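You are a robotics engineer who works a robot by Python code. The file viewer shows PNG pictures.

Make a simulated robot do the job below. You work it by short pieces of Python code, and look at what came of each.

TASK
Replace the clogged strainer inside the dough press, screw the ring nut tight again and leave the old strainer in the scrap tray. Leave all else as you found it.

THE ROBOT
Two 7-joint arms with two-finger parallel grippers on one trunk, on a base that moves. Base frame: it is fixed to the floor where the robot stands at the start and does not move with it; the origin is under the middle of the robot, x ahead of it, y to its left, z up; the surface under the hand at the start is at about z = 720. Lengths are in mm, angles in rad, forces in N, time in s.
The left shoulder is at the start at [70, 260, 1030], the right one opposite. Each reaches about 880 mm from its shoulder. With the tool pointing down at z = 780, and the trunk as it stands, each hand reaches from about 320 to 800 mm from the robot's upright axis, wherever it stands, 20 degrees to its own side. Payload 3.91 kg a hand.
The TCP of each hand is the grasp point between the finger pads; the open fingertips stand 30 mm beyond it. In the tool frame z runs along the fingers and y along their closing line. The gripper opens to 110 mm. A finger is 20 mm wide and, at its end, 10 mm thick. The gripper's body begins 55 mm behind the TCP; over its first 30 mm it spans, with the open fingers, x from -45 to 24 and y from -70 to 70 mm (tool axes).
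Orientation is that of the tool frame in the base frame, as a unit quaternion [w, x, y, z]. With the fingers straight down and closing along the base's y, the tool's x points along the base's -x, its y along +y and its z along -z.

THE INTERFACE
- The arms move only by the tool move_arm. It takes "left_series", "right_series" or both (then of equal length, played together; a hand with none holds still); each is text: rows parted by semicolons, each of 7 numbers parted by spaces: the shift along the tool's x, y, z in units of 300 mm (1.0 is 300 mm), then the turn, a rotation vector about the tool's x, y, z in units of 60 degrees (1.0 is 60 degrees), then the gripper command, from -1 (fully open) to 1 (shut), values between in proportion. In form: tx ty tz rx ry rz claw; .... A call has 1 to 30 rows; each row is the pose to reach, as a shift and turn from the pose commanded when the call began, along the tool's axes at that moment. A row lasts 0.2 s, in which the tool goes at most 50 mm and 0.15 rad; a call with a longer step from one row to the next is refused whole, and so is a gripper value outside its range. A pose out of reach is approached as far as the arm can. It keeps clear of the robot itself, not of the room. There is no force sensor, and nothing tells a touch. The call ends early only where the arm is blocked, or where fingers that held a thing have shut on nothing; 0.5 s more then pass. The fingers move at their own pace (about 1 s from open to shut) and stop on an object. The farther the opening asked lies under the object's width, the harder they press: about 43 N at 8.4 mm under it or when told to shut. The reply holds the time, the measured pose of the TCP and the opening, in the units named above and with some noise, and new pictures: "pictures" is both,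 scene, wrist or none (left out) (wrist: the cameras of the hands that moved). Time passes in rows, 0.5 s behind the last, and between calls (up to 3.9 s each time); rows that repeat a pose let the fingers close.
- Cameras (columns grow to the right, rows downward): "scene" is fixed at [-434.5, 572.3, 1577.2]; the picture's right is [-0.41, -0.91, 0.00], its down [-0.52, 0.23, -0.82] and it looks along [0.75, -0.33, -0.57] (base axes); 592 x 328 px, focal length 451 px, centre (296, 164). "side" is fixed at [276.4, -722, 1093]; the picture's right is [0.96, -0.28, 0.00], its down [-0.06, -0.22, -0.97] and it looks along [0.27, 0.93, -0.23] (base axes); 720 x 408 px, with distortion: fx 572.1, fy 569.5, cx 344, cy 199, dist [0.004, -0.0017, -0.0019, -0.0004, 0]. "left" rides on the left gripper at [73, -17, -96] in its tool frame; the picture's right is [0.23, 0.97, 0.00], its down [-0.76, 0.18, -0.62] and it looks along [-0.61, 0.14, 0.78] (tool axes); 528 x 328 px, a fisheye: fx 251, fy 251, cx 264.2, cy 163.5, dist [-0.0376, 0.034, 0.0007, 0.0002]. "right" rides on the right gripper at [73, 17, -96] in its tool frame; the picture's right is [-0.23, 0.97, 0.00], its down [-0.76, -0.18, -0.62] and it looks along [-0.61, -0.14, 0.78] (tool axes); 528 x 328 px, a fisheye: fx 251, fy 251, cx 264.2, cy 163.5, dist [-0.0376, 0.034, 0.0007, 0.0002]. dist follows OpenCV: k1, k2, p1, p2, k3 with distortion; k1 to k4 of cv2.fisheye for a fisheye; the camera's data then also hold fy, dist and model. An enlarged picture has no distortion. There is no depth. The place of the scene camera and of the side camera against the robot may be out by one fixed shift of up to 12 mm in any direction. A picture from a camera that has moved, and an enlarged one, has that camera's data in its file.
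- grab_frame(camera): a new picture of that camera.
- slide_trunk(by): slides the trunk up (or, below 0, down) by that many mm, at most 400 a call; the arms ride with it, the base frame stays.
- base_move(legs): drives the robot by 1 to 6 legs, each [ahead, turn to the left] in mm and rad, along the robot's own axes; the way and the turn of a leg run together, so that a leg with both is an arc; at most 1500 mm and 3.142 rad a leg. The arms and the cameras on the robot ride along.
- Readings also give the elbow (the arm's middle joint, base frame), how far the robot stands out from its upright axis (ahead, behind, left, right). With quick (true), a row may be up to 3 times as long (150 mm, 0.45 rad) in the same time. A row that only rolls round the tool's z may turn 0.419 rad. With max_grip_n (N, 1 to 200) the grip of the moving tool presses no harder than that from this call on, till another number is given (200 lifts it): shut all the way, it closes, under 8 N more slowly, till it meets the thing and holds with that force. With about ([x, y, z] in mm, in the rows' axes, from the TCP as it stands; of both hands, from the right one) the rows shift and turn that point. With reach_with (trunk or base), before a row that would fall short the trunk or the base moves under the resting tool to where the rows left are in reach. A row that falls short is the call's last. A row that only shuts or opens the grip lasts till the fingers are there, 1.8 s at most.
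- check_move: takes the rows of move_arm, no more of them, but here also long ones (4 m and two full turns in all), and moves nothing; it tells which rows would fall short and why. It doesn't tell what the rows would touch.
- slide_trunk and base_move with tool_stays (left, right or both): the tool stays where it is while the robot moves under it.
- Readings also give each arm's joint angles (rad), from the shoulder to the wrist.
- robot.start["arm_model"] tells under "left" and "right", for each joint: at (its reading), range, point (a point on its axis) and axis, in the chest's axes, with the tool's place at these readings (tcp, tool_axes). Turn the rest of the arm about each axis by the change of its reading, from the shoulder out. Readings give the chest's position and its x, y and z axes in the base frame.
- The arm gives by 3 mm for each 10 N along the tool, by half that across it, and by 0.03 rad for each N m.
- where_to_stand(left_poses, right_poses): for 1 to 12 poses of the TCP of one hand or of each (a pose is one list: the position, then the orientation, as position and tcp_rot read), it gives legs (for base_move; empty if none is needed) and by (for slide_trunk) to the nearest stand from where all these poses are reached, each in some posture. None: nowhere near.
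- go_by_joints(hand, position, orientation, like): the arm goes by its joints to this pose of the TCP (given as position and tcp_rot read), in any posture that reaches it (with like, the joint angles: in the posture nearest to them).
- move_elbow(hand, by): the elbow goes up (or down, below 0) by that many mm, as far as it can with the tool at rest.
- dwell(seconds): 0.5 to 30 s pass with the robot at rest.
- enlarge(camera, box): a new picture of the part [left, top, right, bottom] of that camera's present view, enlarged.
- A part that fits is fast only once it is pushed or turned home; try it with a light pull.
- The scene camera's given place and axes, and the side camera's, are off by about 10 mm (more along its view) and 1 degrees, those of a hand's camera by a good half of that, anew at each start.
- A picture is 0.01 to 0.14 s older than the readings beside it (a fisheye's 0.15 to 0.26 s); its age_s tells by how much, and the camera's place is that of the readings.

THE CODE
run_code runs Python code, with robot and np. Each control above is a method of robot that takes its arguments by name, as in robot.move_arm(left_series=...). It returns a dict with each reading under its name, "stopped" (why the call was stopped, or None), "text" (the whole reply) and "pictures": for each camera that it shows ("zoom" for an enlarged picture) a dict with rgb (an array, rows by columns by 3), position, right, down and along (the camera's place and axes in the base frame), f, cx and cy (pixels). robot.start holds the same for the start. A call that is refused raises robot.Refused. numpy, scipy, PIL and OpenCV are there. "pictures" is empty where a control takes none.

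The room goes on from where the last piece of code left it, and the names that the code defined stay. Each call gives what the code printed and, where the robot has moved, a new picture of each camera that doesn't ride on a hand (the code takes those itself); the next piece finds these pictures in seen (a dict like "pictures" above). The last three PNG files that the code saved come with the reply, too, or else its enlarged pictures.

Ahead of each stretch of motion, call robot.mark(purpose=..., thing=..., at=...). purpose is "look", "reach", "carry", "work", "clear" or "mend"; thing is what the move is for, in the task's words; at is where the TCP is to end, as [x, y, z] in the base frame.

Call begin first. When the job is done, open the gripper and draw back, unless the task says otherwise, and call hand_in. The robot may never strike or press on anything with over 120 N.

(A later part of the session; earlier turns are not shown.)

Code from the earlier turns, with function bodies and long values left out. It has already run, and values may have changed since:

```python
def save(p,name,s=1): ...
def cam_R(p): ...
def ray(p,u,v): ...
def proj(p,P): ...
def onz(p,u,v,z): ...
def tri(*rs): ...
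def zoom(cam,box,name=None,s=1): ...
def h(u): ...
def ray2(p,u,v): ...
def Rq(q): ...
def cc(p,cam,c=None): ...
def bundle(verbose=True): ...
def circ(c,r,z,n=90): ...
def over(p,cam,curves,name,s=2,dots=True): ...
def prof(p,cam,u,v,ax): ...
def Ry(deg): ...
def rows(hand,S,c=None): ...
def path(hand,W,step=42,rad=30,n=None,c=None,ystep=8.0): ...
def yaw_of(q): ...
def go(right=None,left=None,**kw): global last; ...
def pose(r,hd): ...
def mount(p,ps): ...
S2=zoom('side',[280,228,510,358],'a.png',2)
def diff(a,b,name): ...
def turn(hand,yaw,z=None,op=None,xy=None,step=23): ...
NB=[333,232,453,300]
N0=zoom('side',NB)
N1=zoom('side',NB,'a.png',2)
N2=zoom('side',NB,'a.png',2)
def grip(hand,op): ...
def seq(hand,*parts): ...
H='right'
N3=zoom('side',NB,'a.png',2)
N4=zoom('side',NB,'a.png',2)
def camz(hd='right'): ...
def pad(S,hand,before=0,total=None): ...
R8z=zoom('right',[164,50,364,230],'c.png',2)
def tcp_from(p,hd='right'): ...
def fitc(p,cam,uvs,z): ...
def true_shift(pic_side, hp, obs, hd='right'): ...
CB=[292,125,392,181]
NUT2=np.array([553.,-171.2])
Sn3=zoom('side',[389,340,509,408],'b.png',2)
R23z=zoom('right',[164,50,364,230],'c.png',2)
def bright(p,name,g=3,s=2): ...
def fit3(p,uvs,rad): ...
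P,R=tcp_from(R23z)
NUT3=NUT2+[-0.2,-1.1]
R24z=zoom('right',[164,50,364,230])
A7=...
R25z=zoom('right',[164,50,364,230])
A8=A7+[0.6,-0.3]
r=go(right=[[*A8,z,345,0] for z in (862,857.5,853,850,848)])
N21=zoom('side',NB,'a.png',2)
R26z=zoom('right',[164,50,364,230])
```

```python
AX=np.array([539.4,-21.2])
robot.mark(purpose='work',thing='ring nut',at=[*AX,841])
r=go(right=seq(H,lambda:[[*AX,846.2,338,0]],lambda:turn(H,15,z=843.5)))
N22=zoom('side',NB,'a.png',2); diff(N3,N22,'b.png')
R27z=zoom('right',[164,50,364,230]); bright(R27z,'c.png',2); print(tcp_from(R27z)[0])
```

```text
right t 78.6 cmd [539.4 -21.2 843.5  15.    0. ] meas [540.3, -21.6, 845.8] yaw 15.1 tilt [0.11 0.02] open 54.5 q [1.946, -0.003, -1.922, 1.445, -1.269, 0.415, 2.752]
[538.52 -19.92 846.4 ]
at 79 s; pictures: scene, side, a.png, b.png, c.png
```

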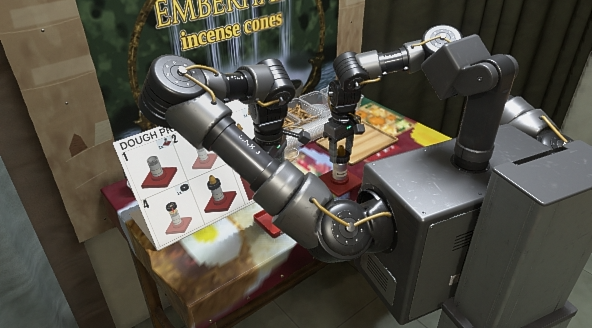

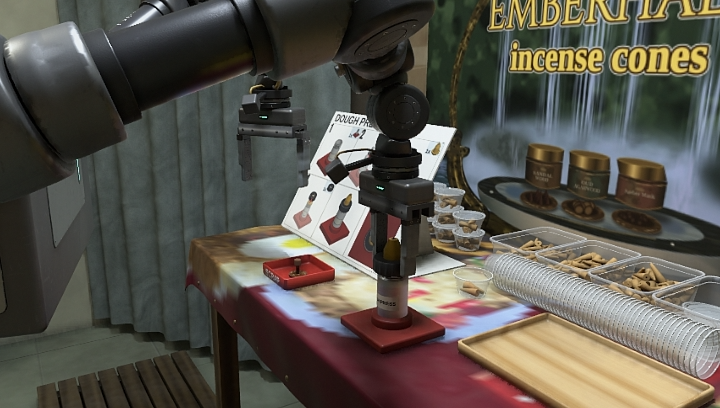

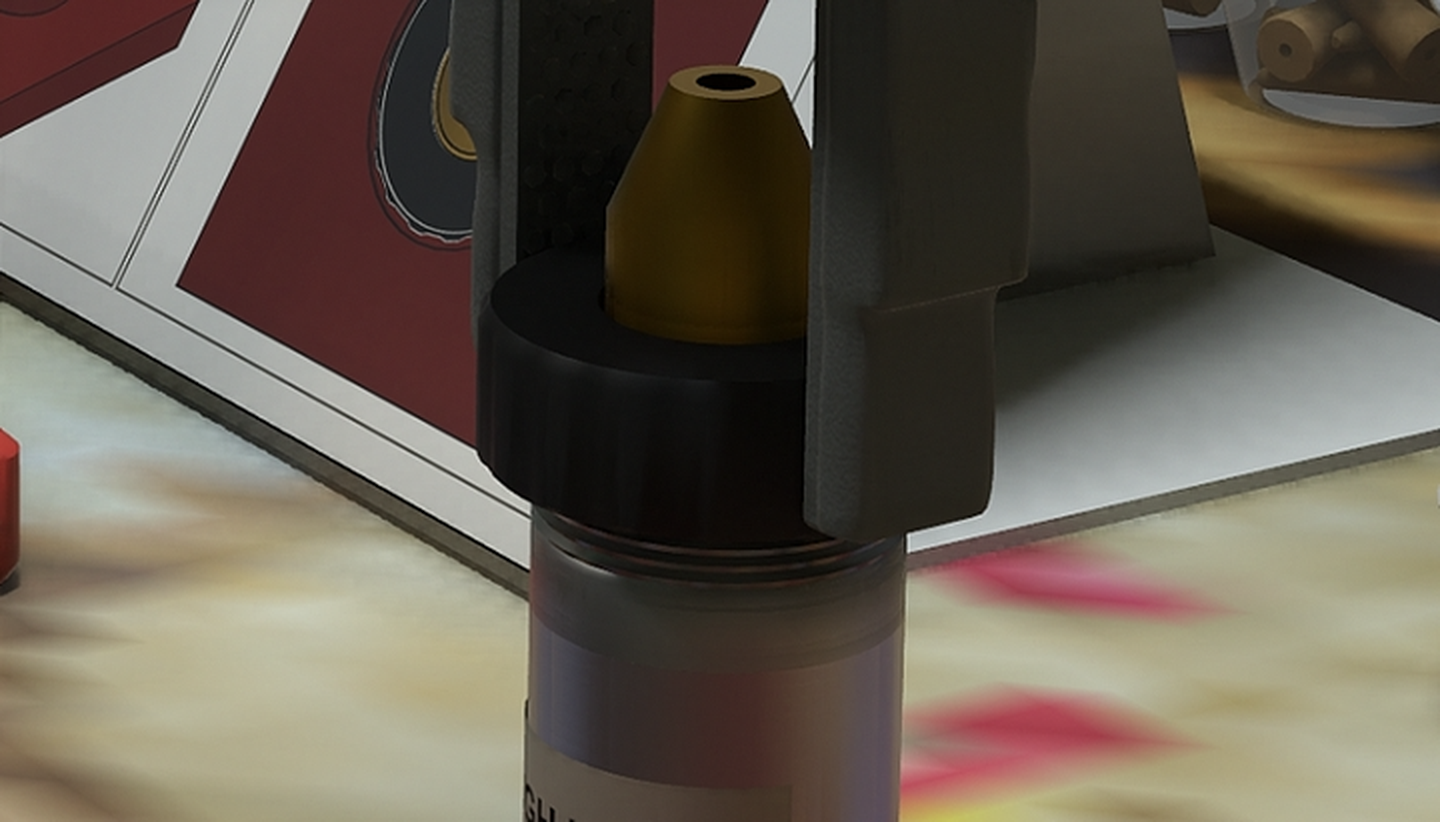

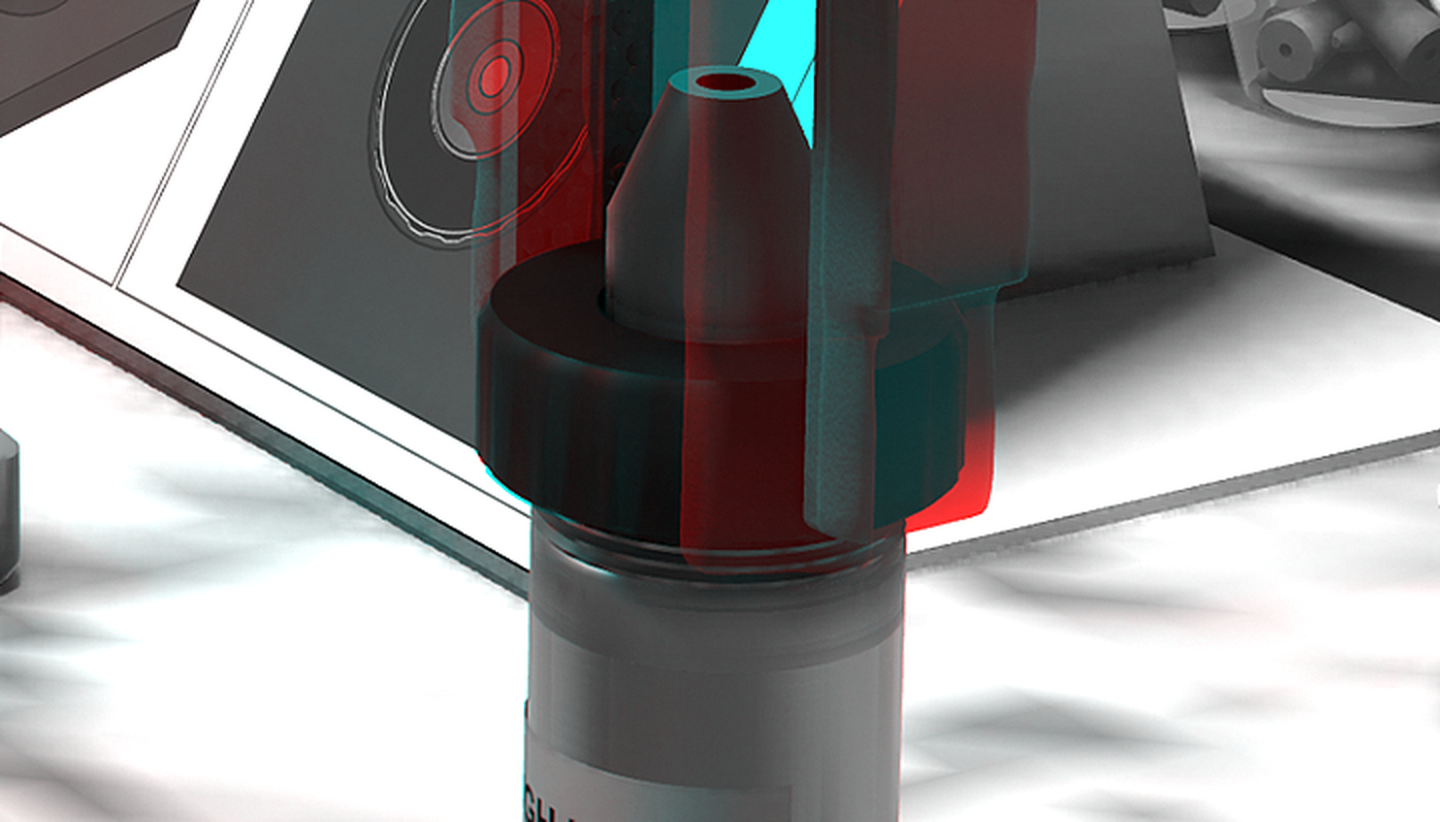

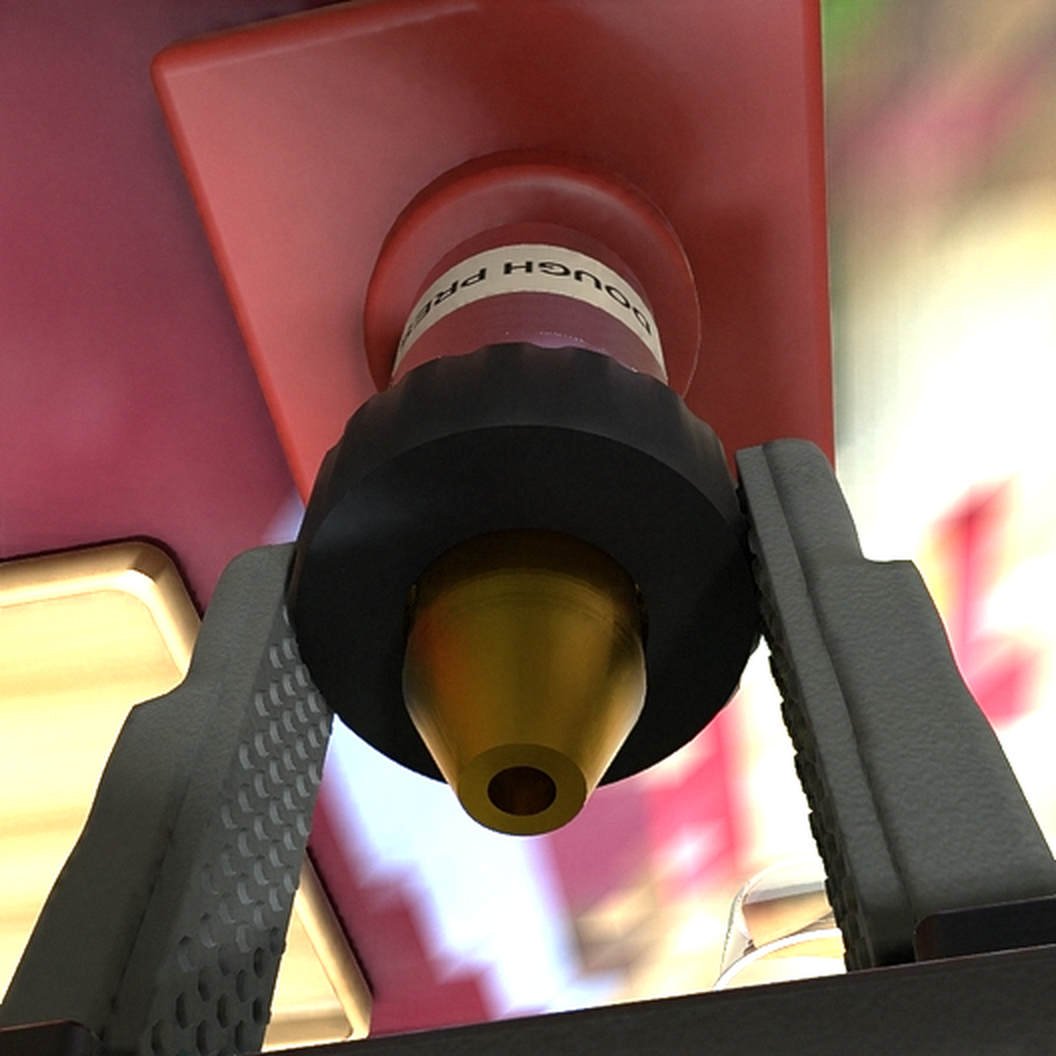

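```python
r=go(right=seq(H,lambda:grip(H,68),lambda:turn(H,345,z=844.0),lambda:grip(H,0)))
r=go(right=turn(H,15,z=841.5))
N23=zoom('side',NB); diff(N2,N23,'a.png')
S3=zoom('side',[280,228,510,358]); diff(S2,S3,'b.png')
R28z=zoom('right',[164,50,364,230]); bright(R28z,'c.png',2); print(tcp_from(R28z)[0])
```

```text
right t 83.6 cmd [539.4 -21.2 844.  345.    0. ] meas [540.2, -21.4, 843.7] yaw -14.9 tilt [ 0.11 -0.01] open 54.2 q [2.166, -0.113, -2.339, 1.55, -0.738, 0.604, -2.763]
right t 87.2 cmd [539.4 -21.2 841.5  15.    0. ] meas [539.7, -21.5, 843.1] yaw 15.1 tilt [0.23 0.03] open 54.2 q [1.937, 0.0, -1.92, 1.454, -1.265, 0.401, 2.761]
[538.63 -20.22 840.86]
at 87 s; pictures: scene, side, a.png, b.png, c.png
```

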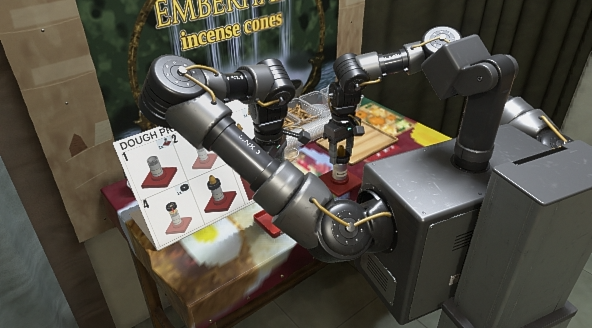

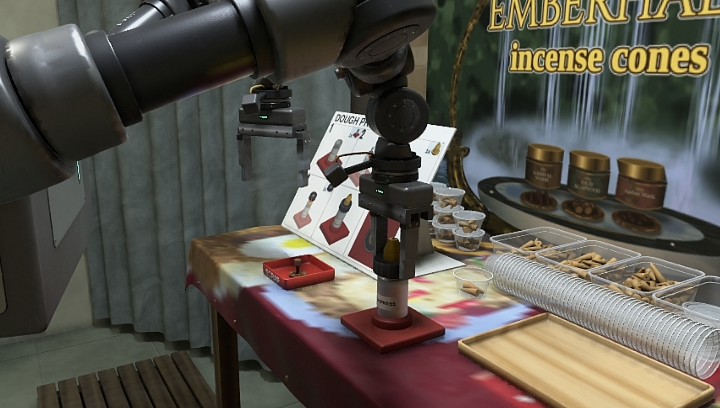

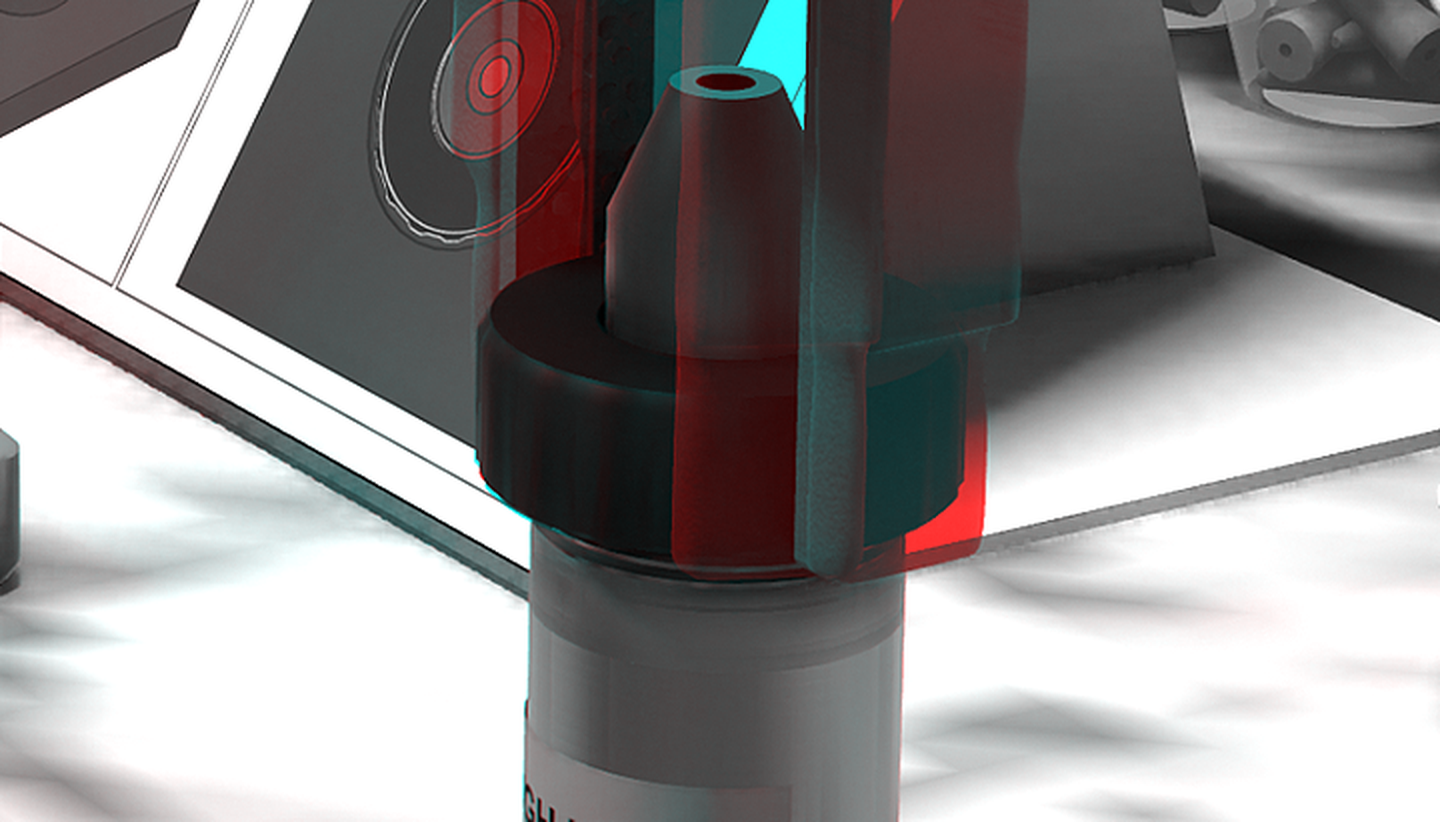

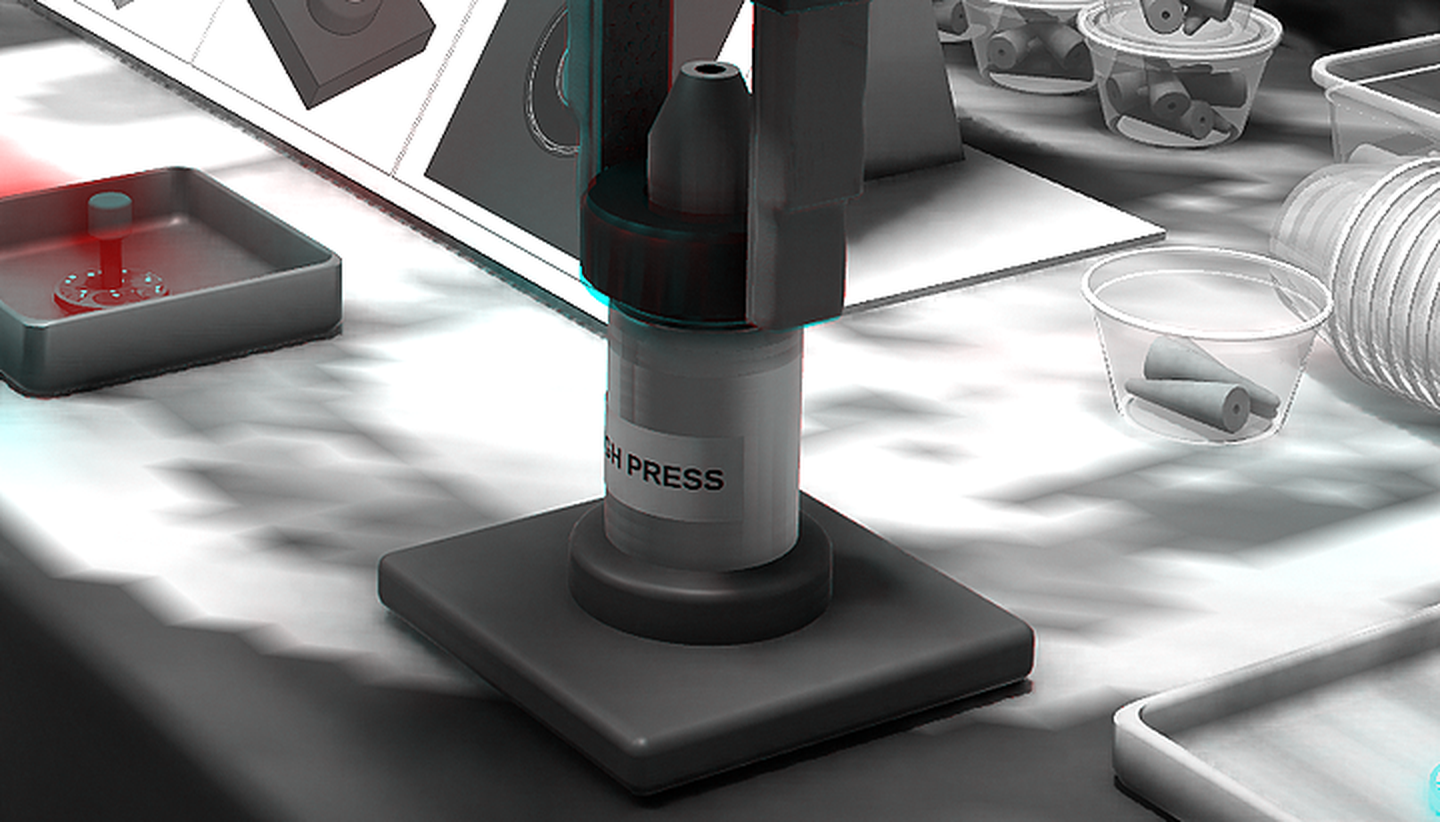

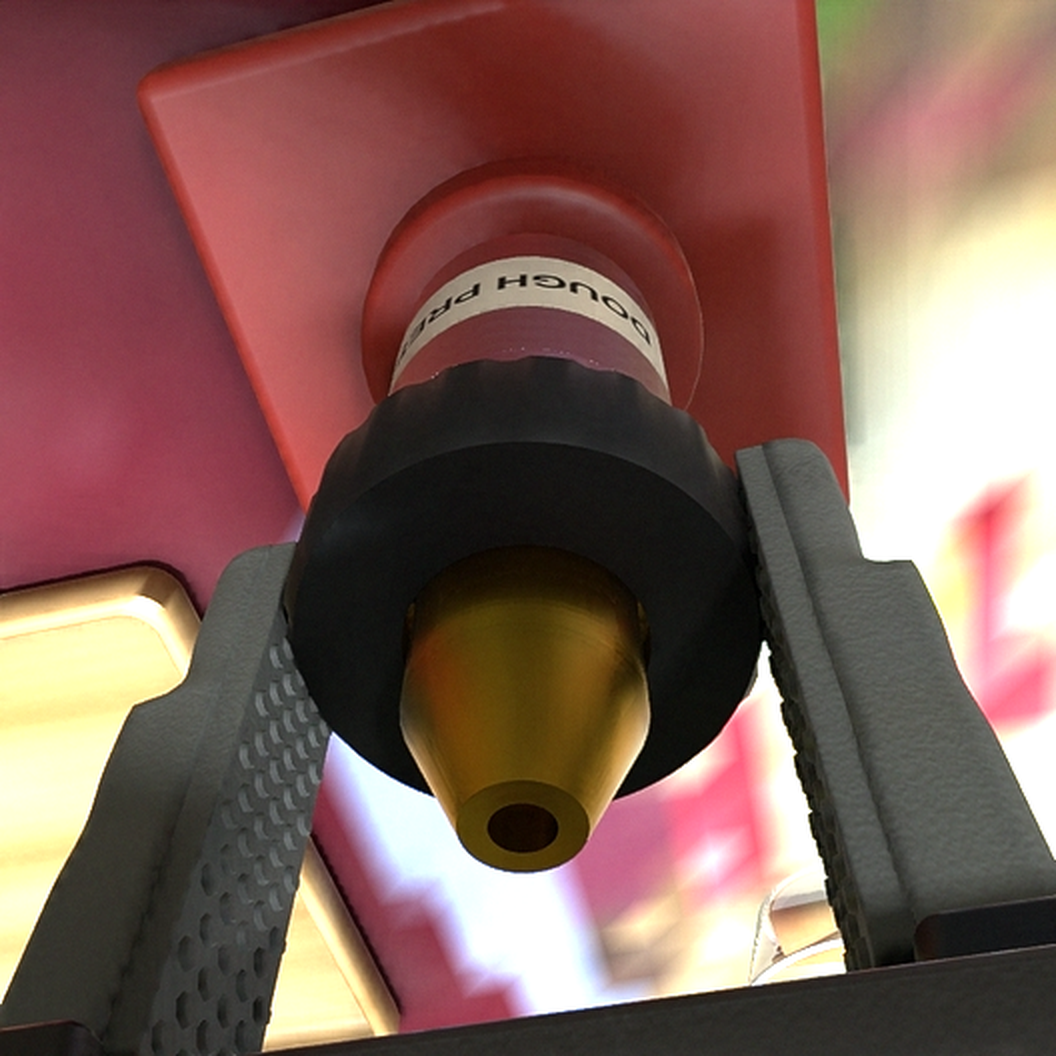

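```python
from scipy.ndimage import gaussian_filter1d
def hole_edge(p,cols=range(314,329)):
    A=np.asarray(p['rgb']).astype(float); G=A[...,0]*.6+A[...,1]*.4; out=[]
    for c in cols:
        col=gaussian_filter1d(G[:,c-1:c+2].mean(1),1.0); d=-np.gradient(col); i=140+np.argmax(d[140:195]); w=np.clip(d[i-2:i+3],0,None)
        out.append((w*np.arange(i-2,i+3)).sum()/w.sum())
    return np.mean(out)
def top_edge(p,cols=range(258,283)):
    A=np.asarray(p['rgb']).astype(float); return None
ref=[(16,N0),(196,N1),(350,N2),(690,N3),(1030,N4)]
ys=[hole_edge(p) for a,p in ref]; co=np.polyfit(ys,[a for a,p in ref],1); print(ys,np.polyval(co,ys))
print([np.polyval(co,hole_edge(p)) for p in (N21,N22,N23)])
W=range(330,392)
print([hole_edge(p,W) for p in (N0,N1,N22,N23)], [16+co[0]*(hole_edge(p,W)-hole_edge(N0,W)) for p in (N1,N22,N23)])
```

```text
[np.float64(182.46070923342367), np.float64(178.13479762787264), np.float64(174.7571818353962), np.float64(166.89050327770838), np.float64(159.34511853257214)] [  10.94  200.92  349.26  694.75 1026.13]
[np.float64(1278.6962789729596), np.float64(766.2380163925209), np.float64(426.920352471956)]
[np.float64(187.51270204672576), np.float64(183.4175331119162), np.float64(170.50255005635046), np.float64(178.07856789666897)] [np.float64(195.85086818512235), np.float64(763.0486937487382), np.float64(430.32655025293457)]
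at 87 s; pictures: none, as the robot has not moved
```

```python
def left_deg(p): return np.polyval(co,hole_edge(p))
r=go(right=seq(H,lambda:grip(H,68),lambda:turn(H,345,z=843.0),lambda:grip(H,0)))
r=go(right=turn(H,15,z=840.5))
N24=zoom('side',NB); a=16+co[0]*(hole_edge(N24,W)-hole_edge(N0,W)); print('left',a,left_deg(N24))
if 70<a<130:
    r=go(right=seq(H,lambda:grip(H,68),lambda:turn(H,165,z=841.0),lambda:grip(H,0)))
    R29z=zoom('right',[164,50,364,230])
    r=go(right=turn(H,85,z=839.8,step=20))
N25=zoom('side',NB,'a.png',2); print('left',16+co[0]*(hole_edge(N25,W)-hole_edge(N0,W)))
S4=zoom('side',[280,228,510,358]); diff(S2,S4,'b.png')
R30z=zoom('right',[164,50,364,230]); bright(R30z,'c.png',2)
```

```text
right t 92.4 cmd [539.4 -21.2 843.  345.    0. ] meas [539.9, -21.0, 842.9] yaw -14.7 tilt [0.01 0.11] open 54.2 q [2.171, -0.113, -2.353, 1.553, -0.717, 0.607, -2.758]
right t 95.9 cmd [539.4 -21.2 840.5  15.    0. ] meas [539.4, -21.3, 840.1] yaw 14.5 tilt [0. 0.] open 54.2 q [1.918, 0.003, -1.894, 1.443, -1.295, 0.382, 2.752]
left 97.03893292264388 107.38952323814556
right t 99.5 cmd [539.4 -21.2 841.  165.    0. ] meas [539.0, -21.4, 840.0] yaw 165.1 tilt [0. 0.] open 54.2 q [2.121, -0.084, -2.26, 1.534, -0.846, 0.572, 0.326]
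right t 100.8 cmd [539.4 -21.2 839.8  85.    0. ] meas [539.5, -21.0, 840.5] yaw 85.1 tilt [0. 0.] open 54.2 q [1.986, -0.017, -2.018, 1.477, -1.157, 0.456, 1.583]
left 27.959288758223344
at 101 s; pictures: scene, side, a.png, b.png, c.png
```

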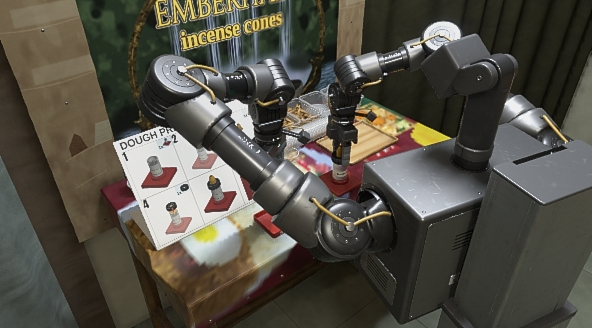

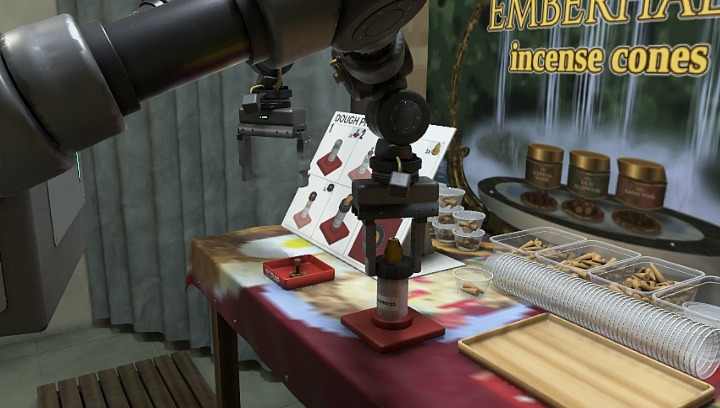

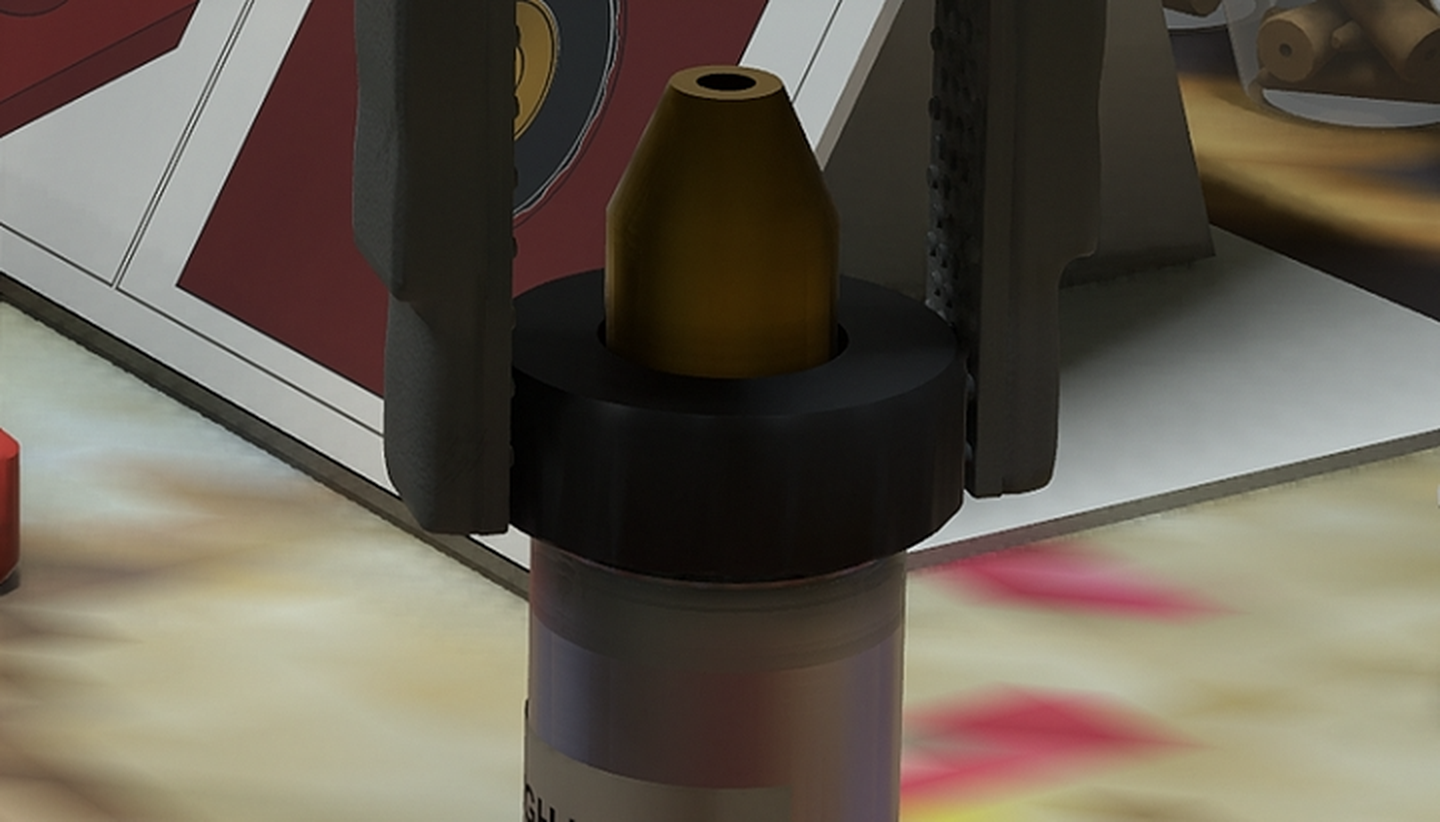

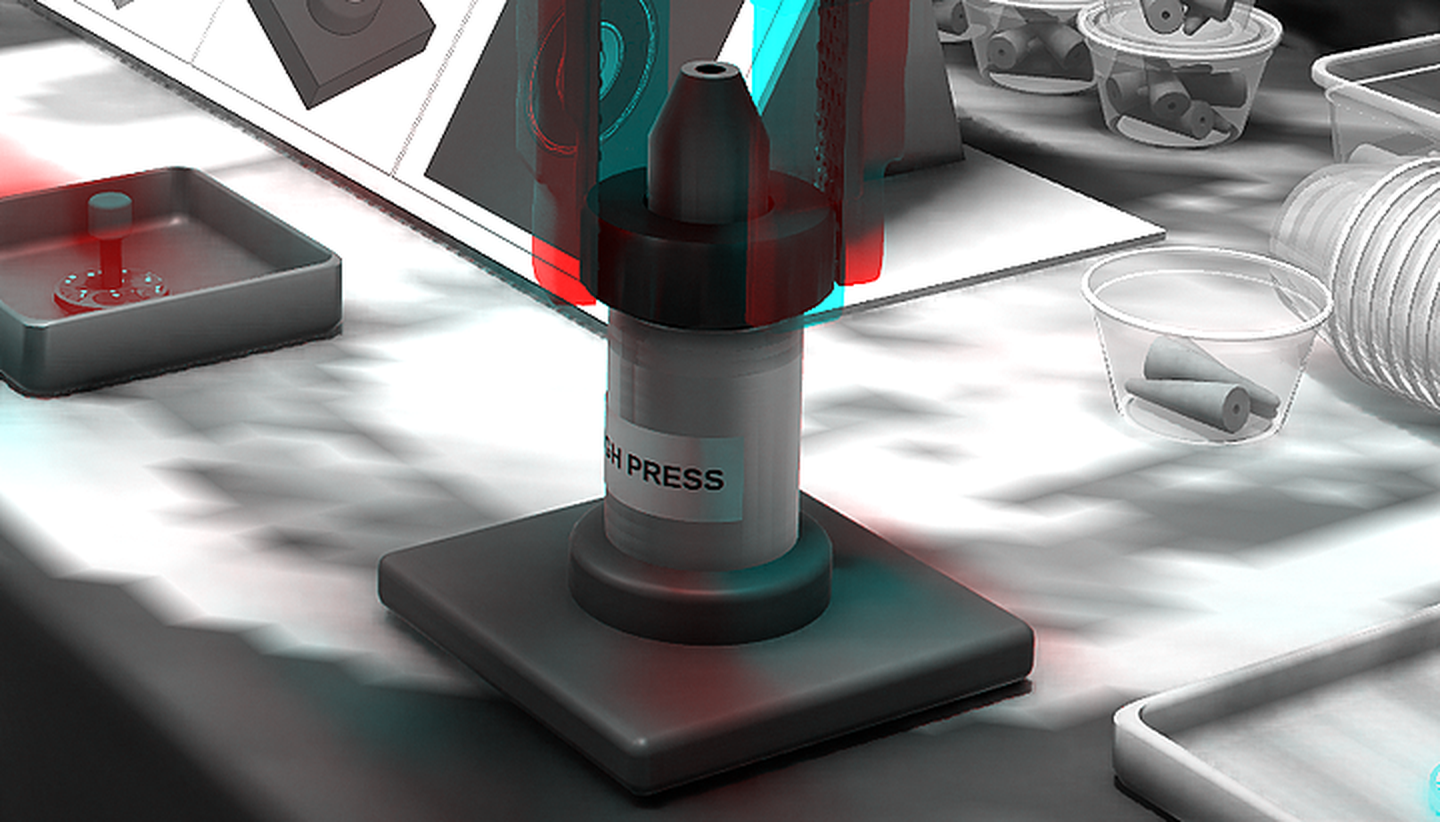

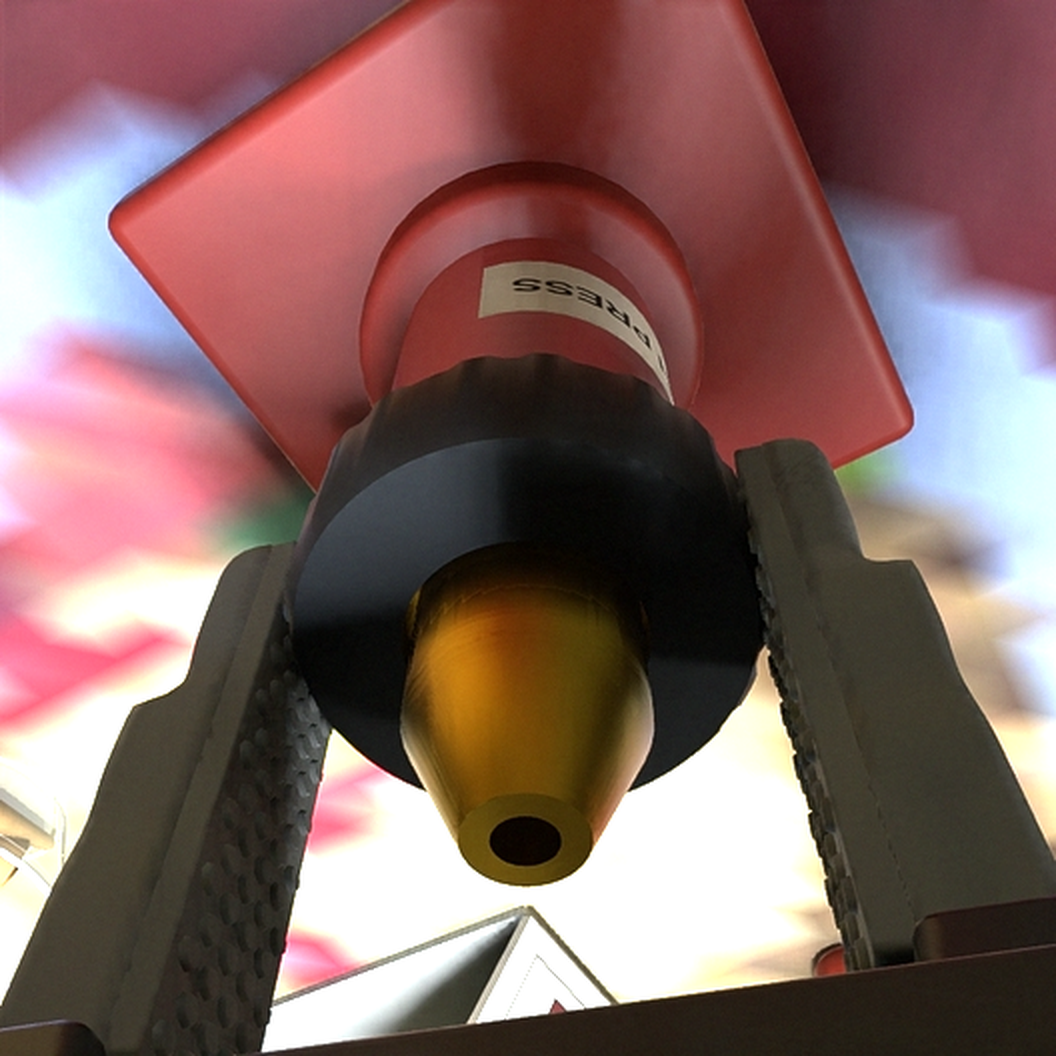

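```python
r=go(right=turn(H,57,z=836.5,step=7))
N26=zoom('side',NB); diff(N25,N26,'a.png'); print('left',16+co[0]*(hole_edge(N26,W)-hole_edge(N0,W)))
S5=zoom('side',[280,228,510,358]); diff(S4,S5,'b.png')
R31z=zoom('right',[164,50,364,230]); bright(R31z,'c.png',2)
```

```text
right t 102.0 cmd [539.4 -21.2 836.5  57.    0. ] meas [539.2, -21.1, 840.4] yaw 58.3 tilt [0. 0.] open 54.2 q [1.937, -0.002, -1.932, 1.456, -1.253, 0.407, 2.009]
left 104.83792659921157
at 102 s; pictures: scene, side, a.png, b.png, c.png
```

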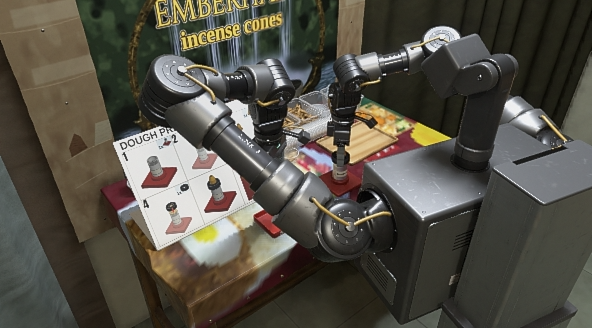

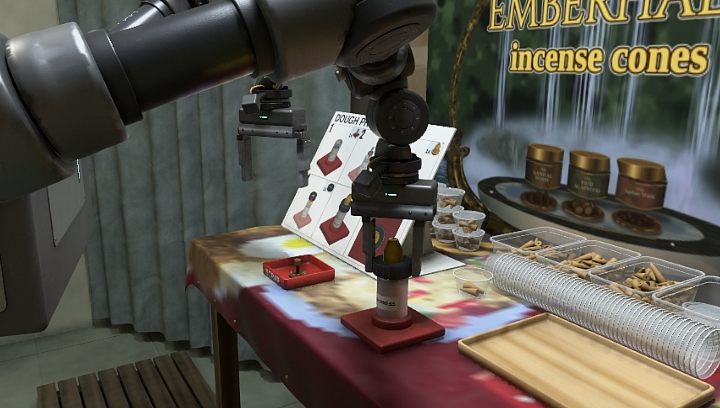

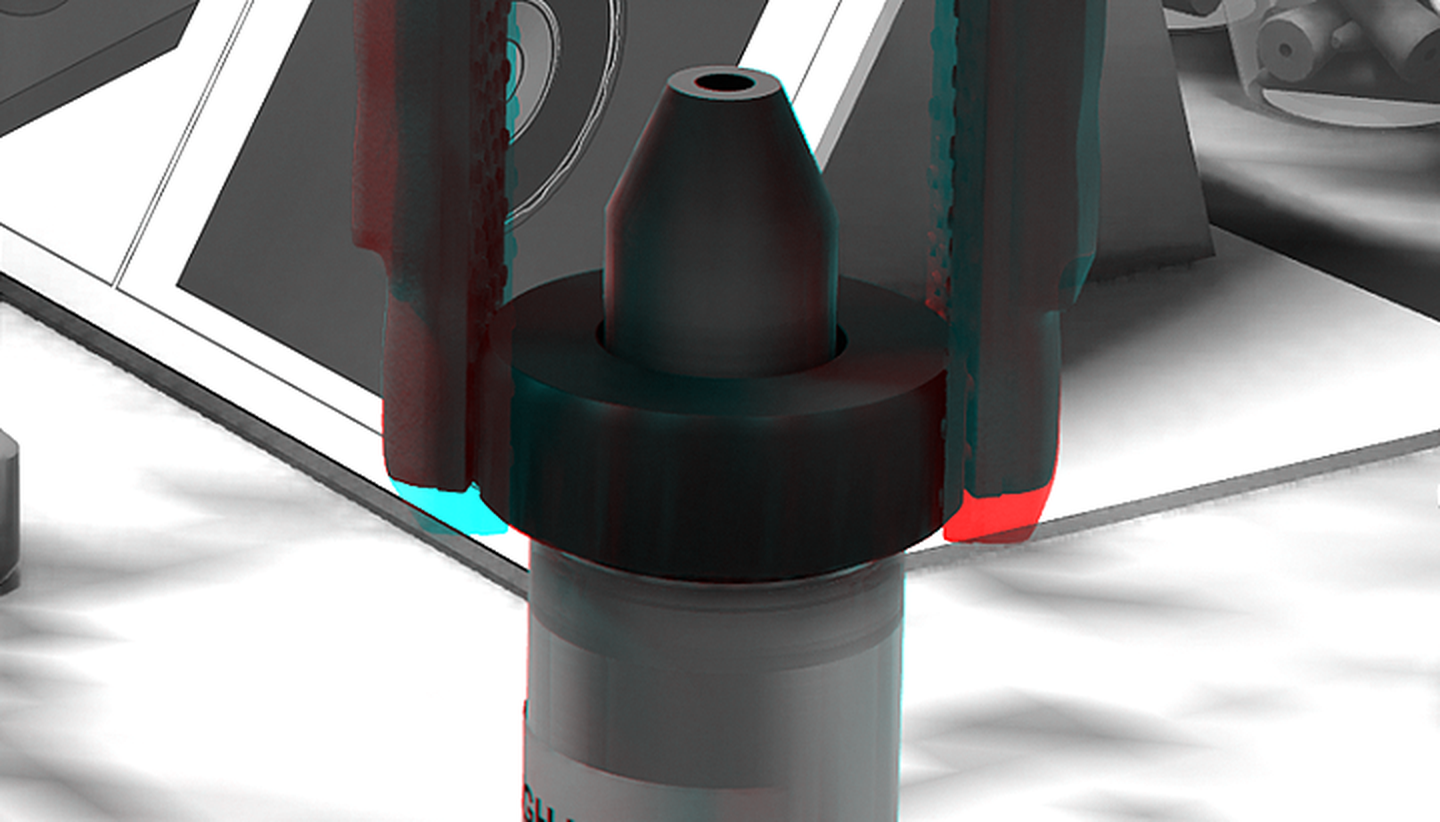

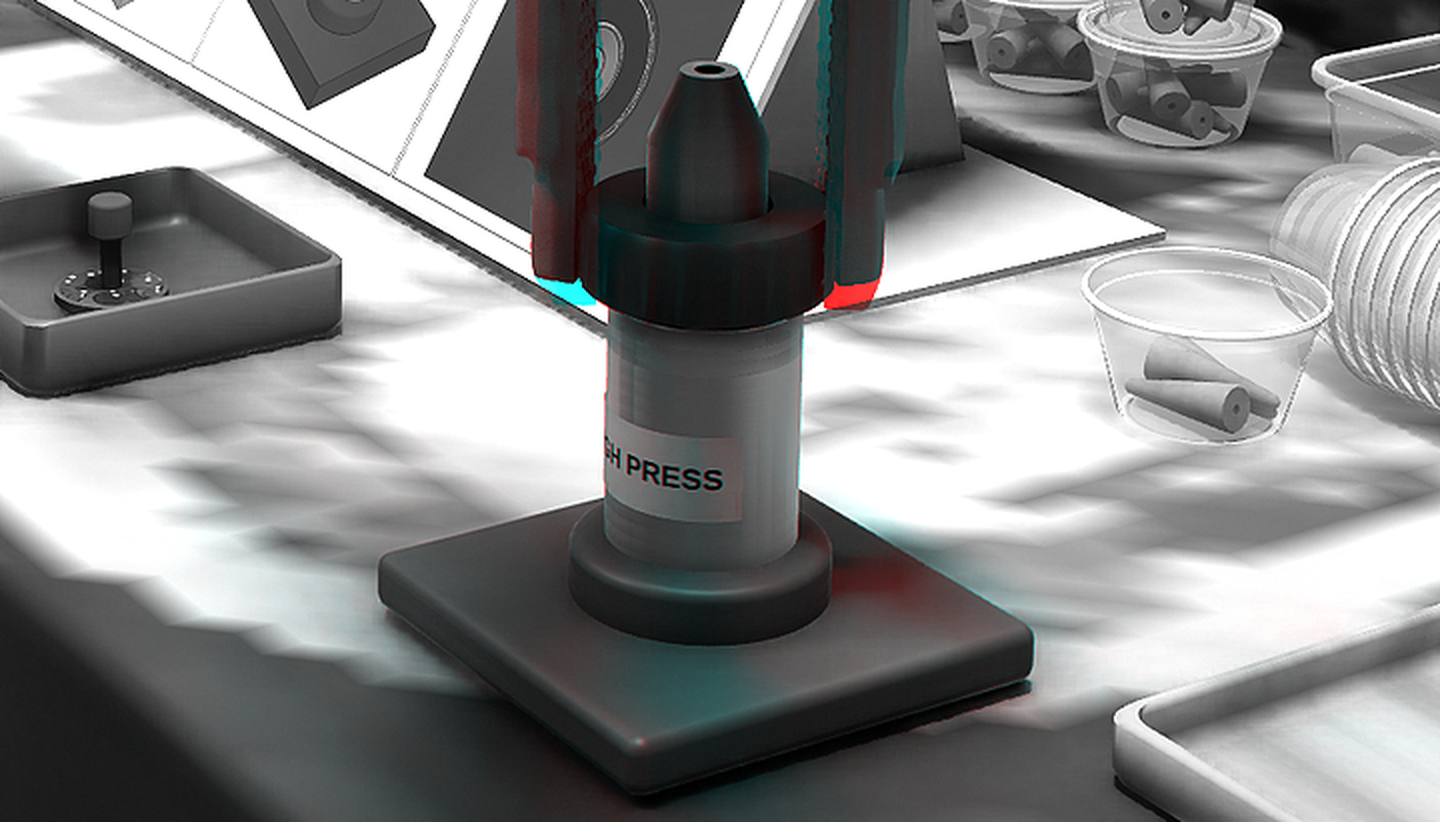

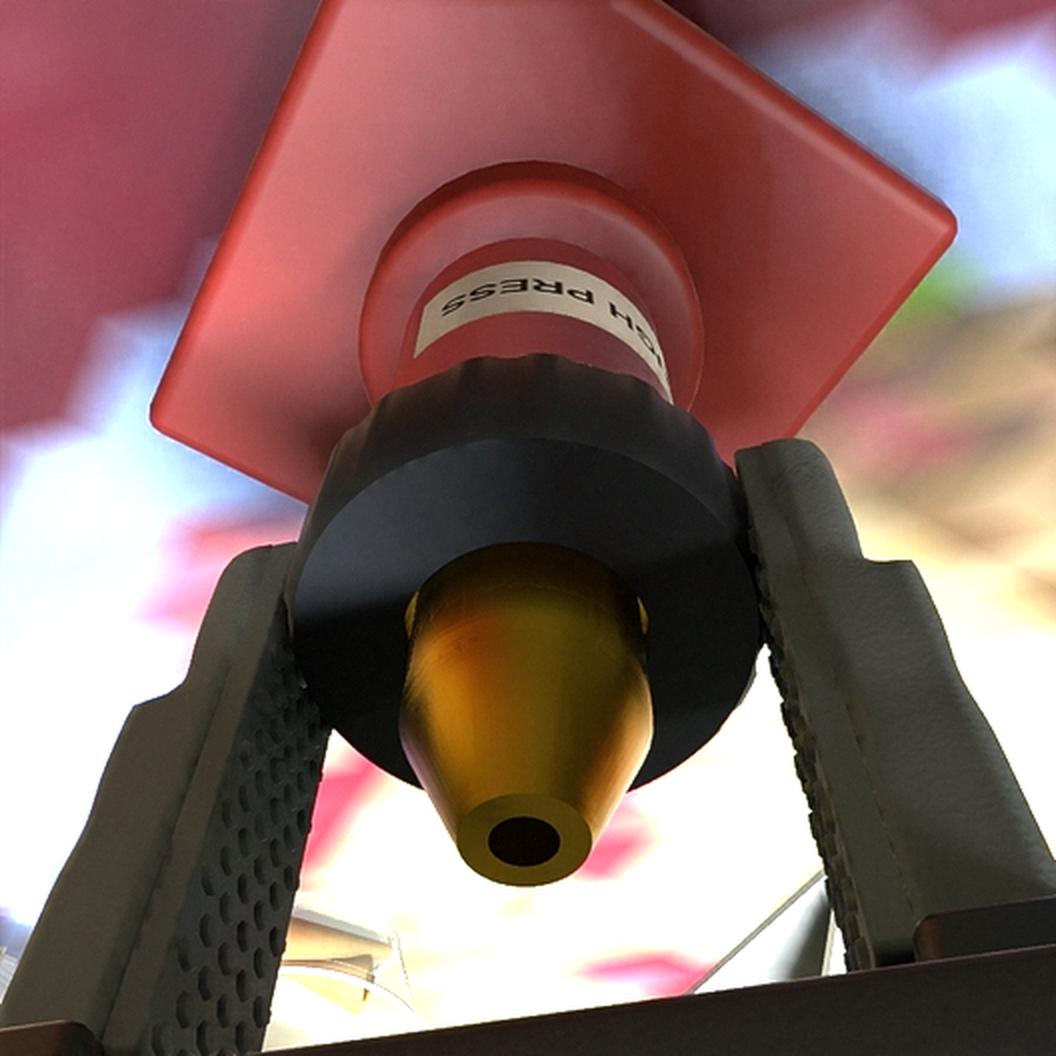

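```python
r=go(right=turn(H,52,z=836.5,step=2.5))
N27=zoom('side',NB); diff(N26,N27,'a.png')
S6=zoom('side',[280,228,510,358]); diff(S5,S6,'b.png')
R32z=zoom('right',[164,50,364,230]); diff(R31z,R32z,'c.png')
```

```text
right t 102.8 cmd [539.4 -21.2 836.5  52.    0. ] meas [539.1, -21.3, 840.4] yaw 53.2 tilt [0.05 0.15] open 54.2 q [1.943, 0.0, -1.943, 1.463, -1.236, 0.408, 2.105]
at 103 s; pictures: scene, side, a.png, b.png, c.png
```

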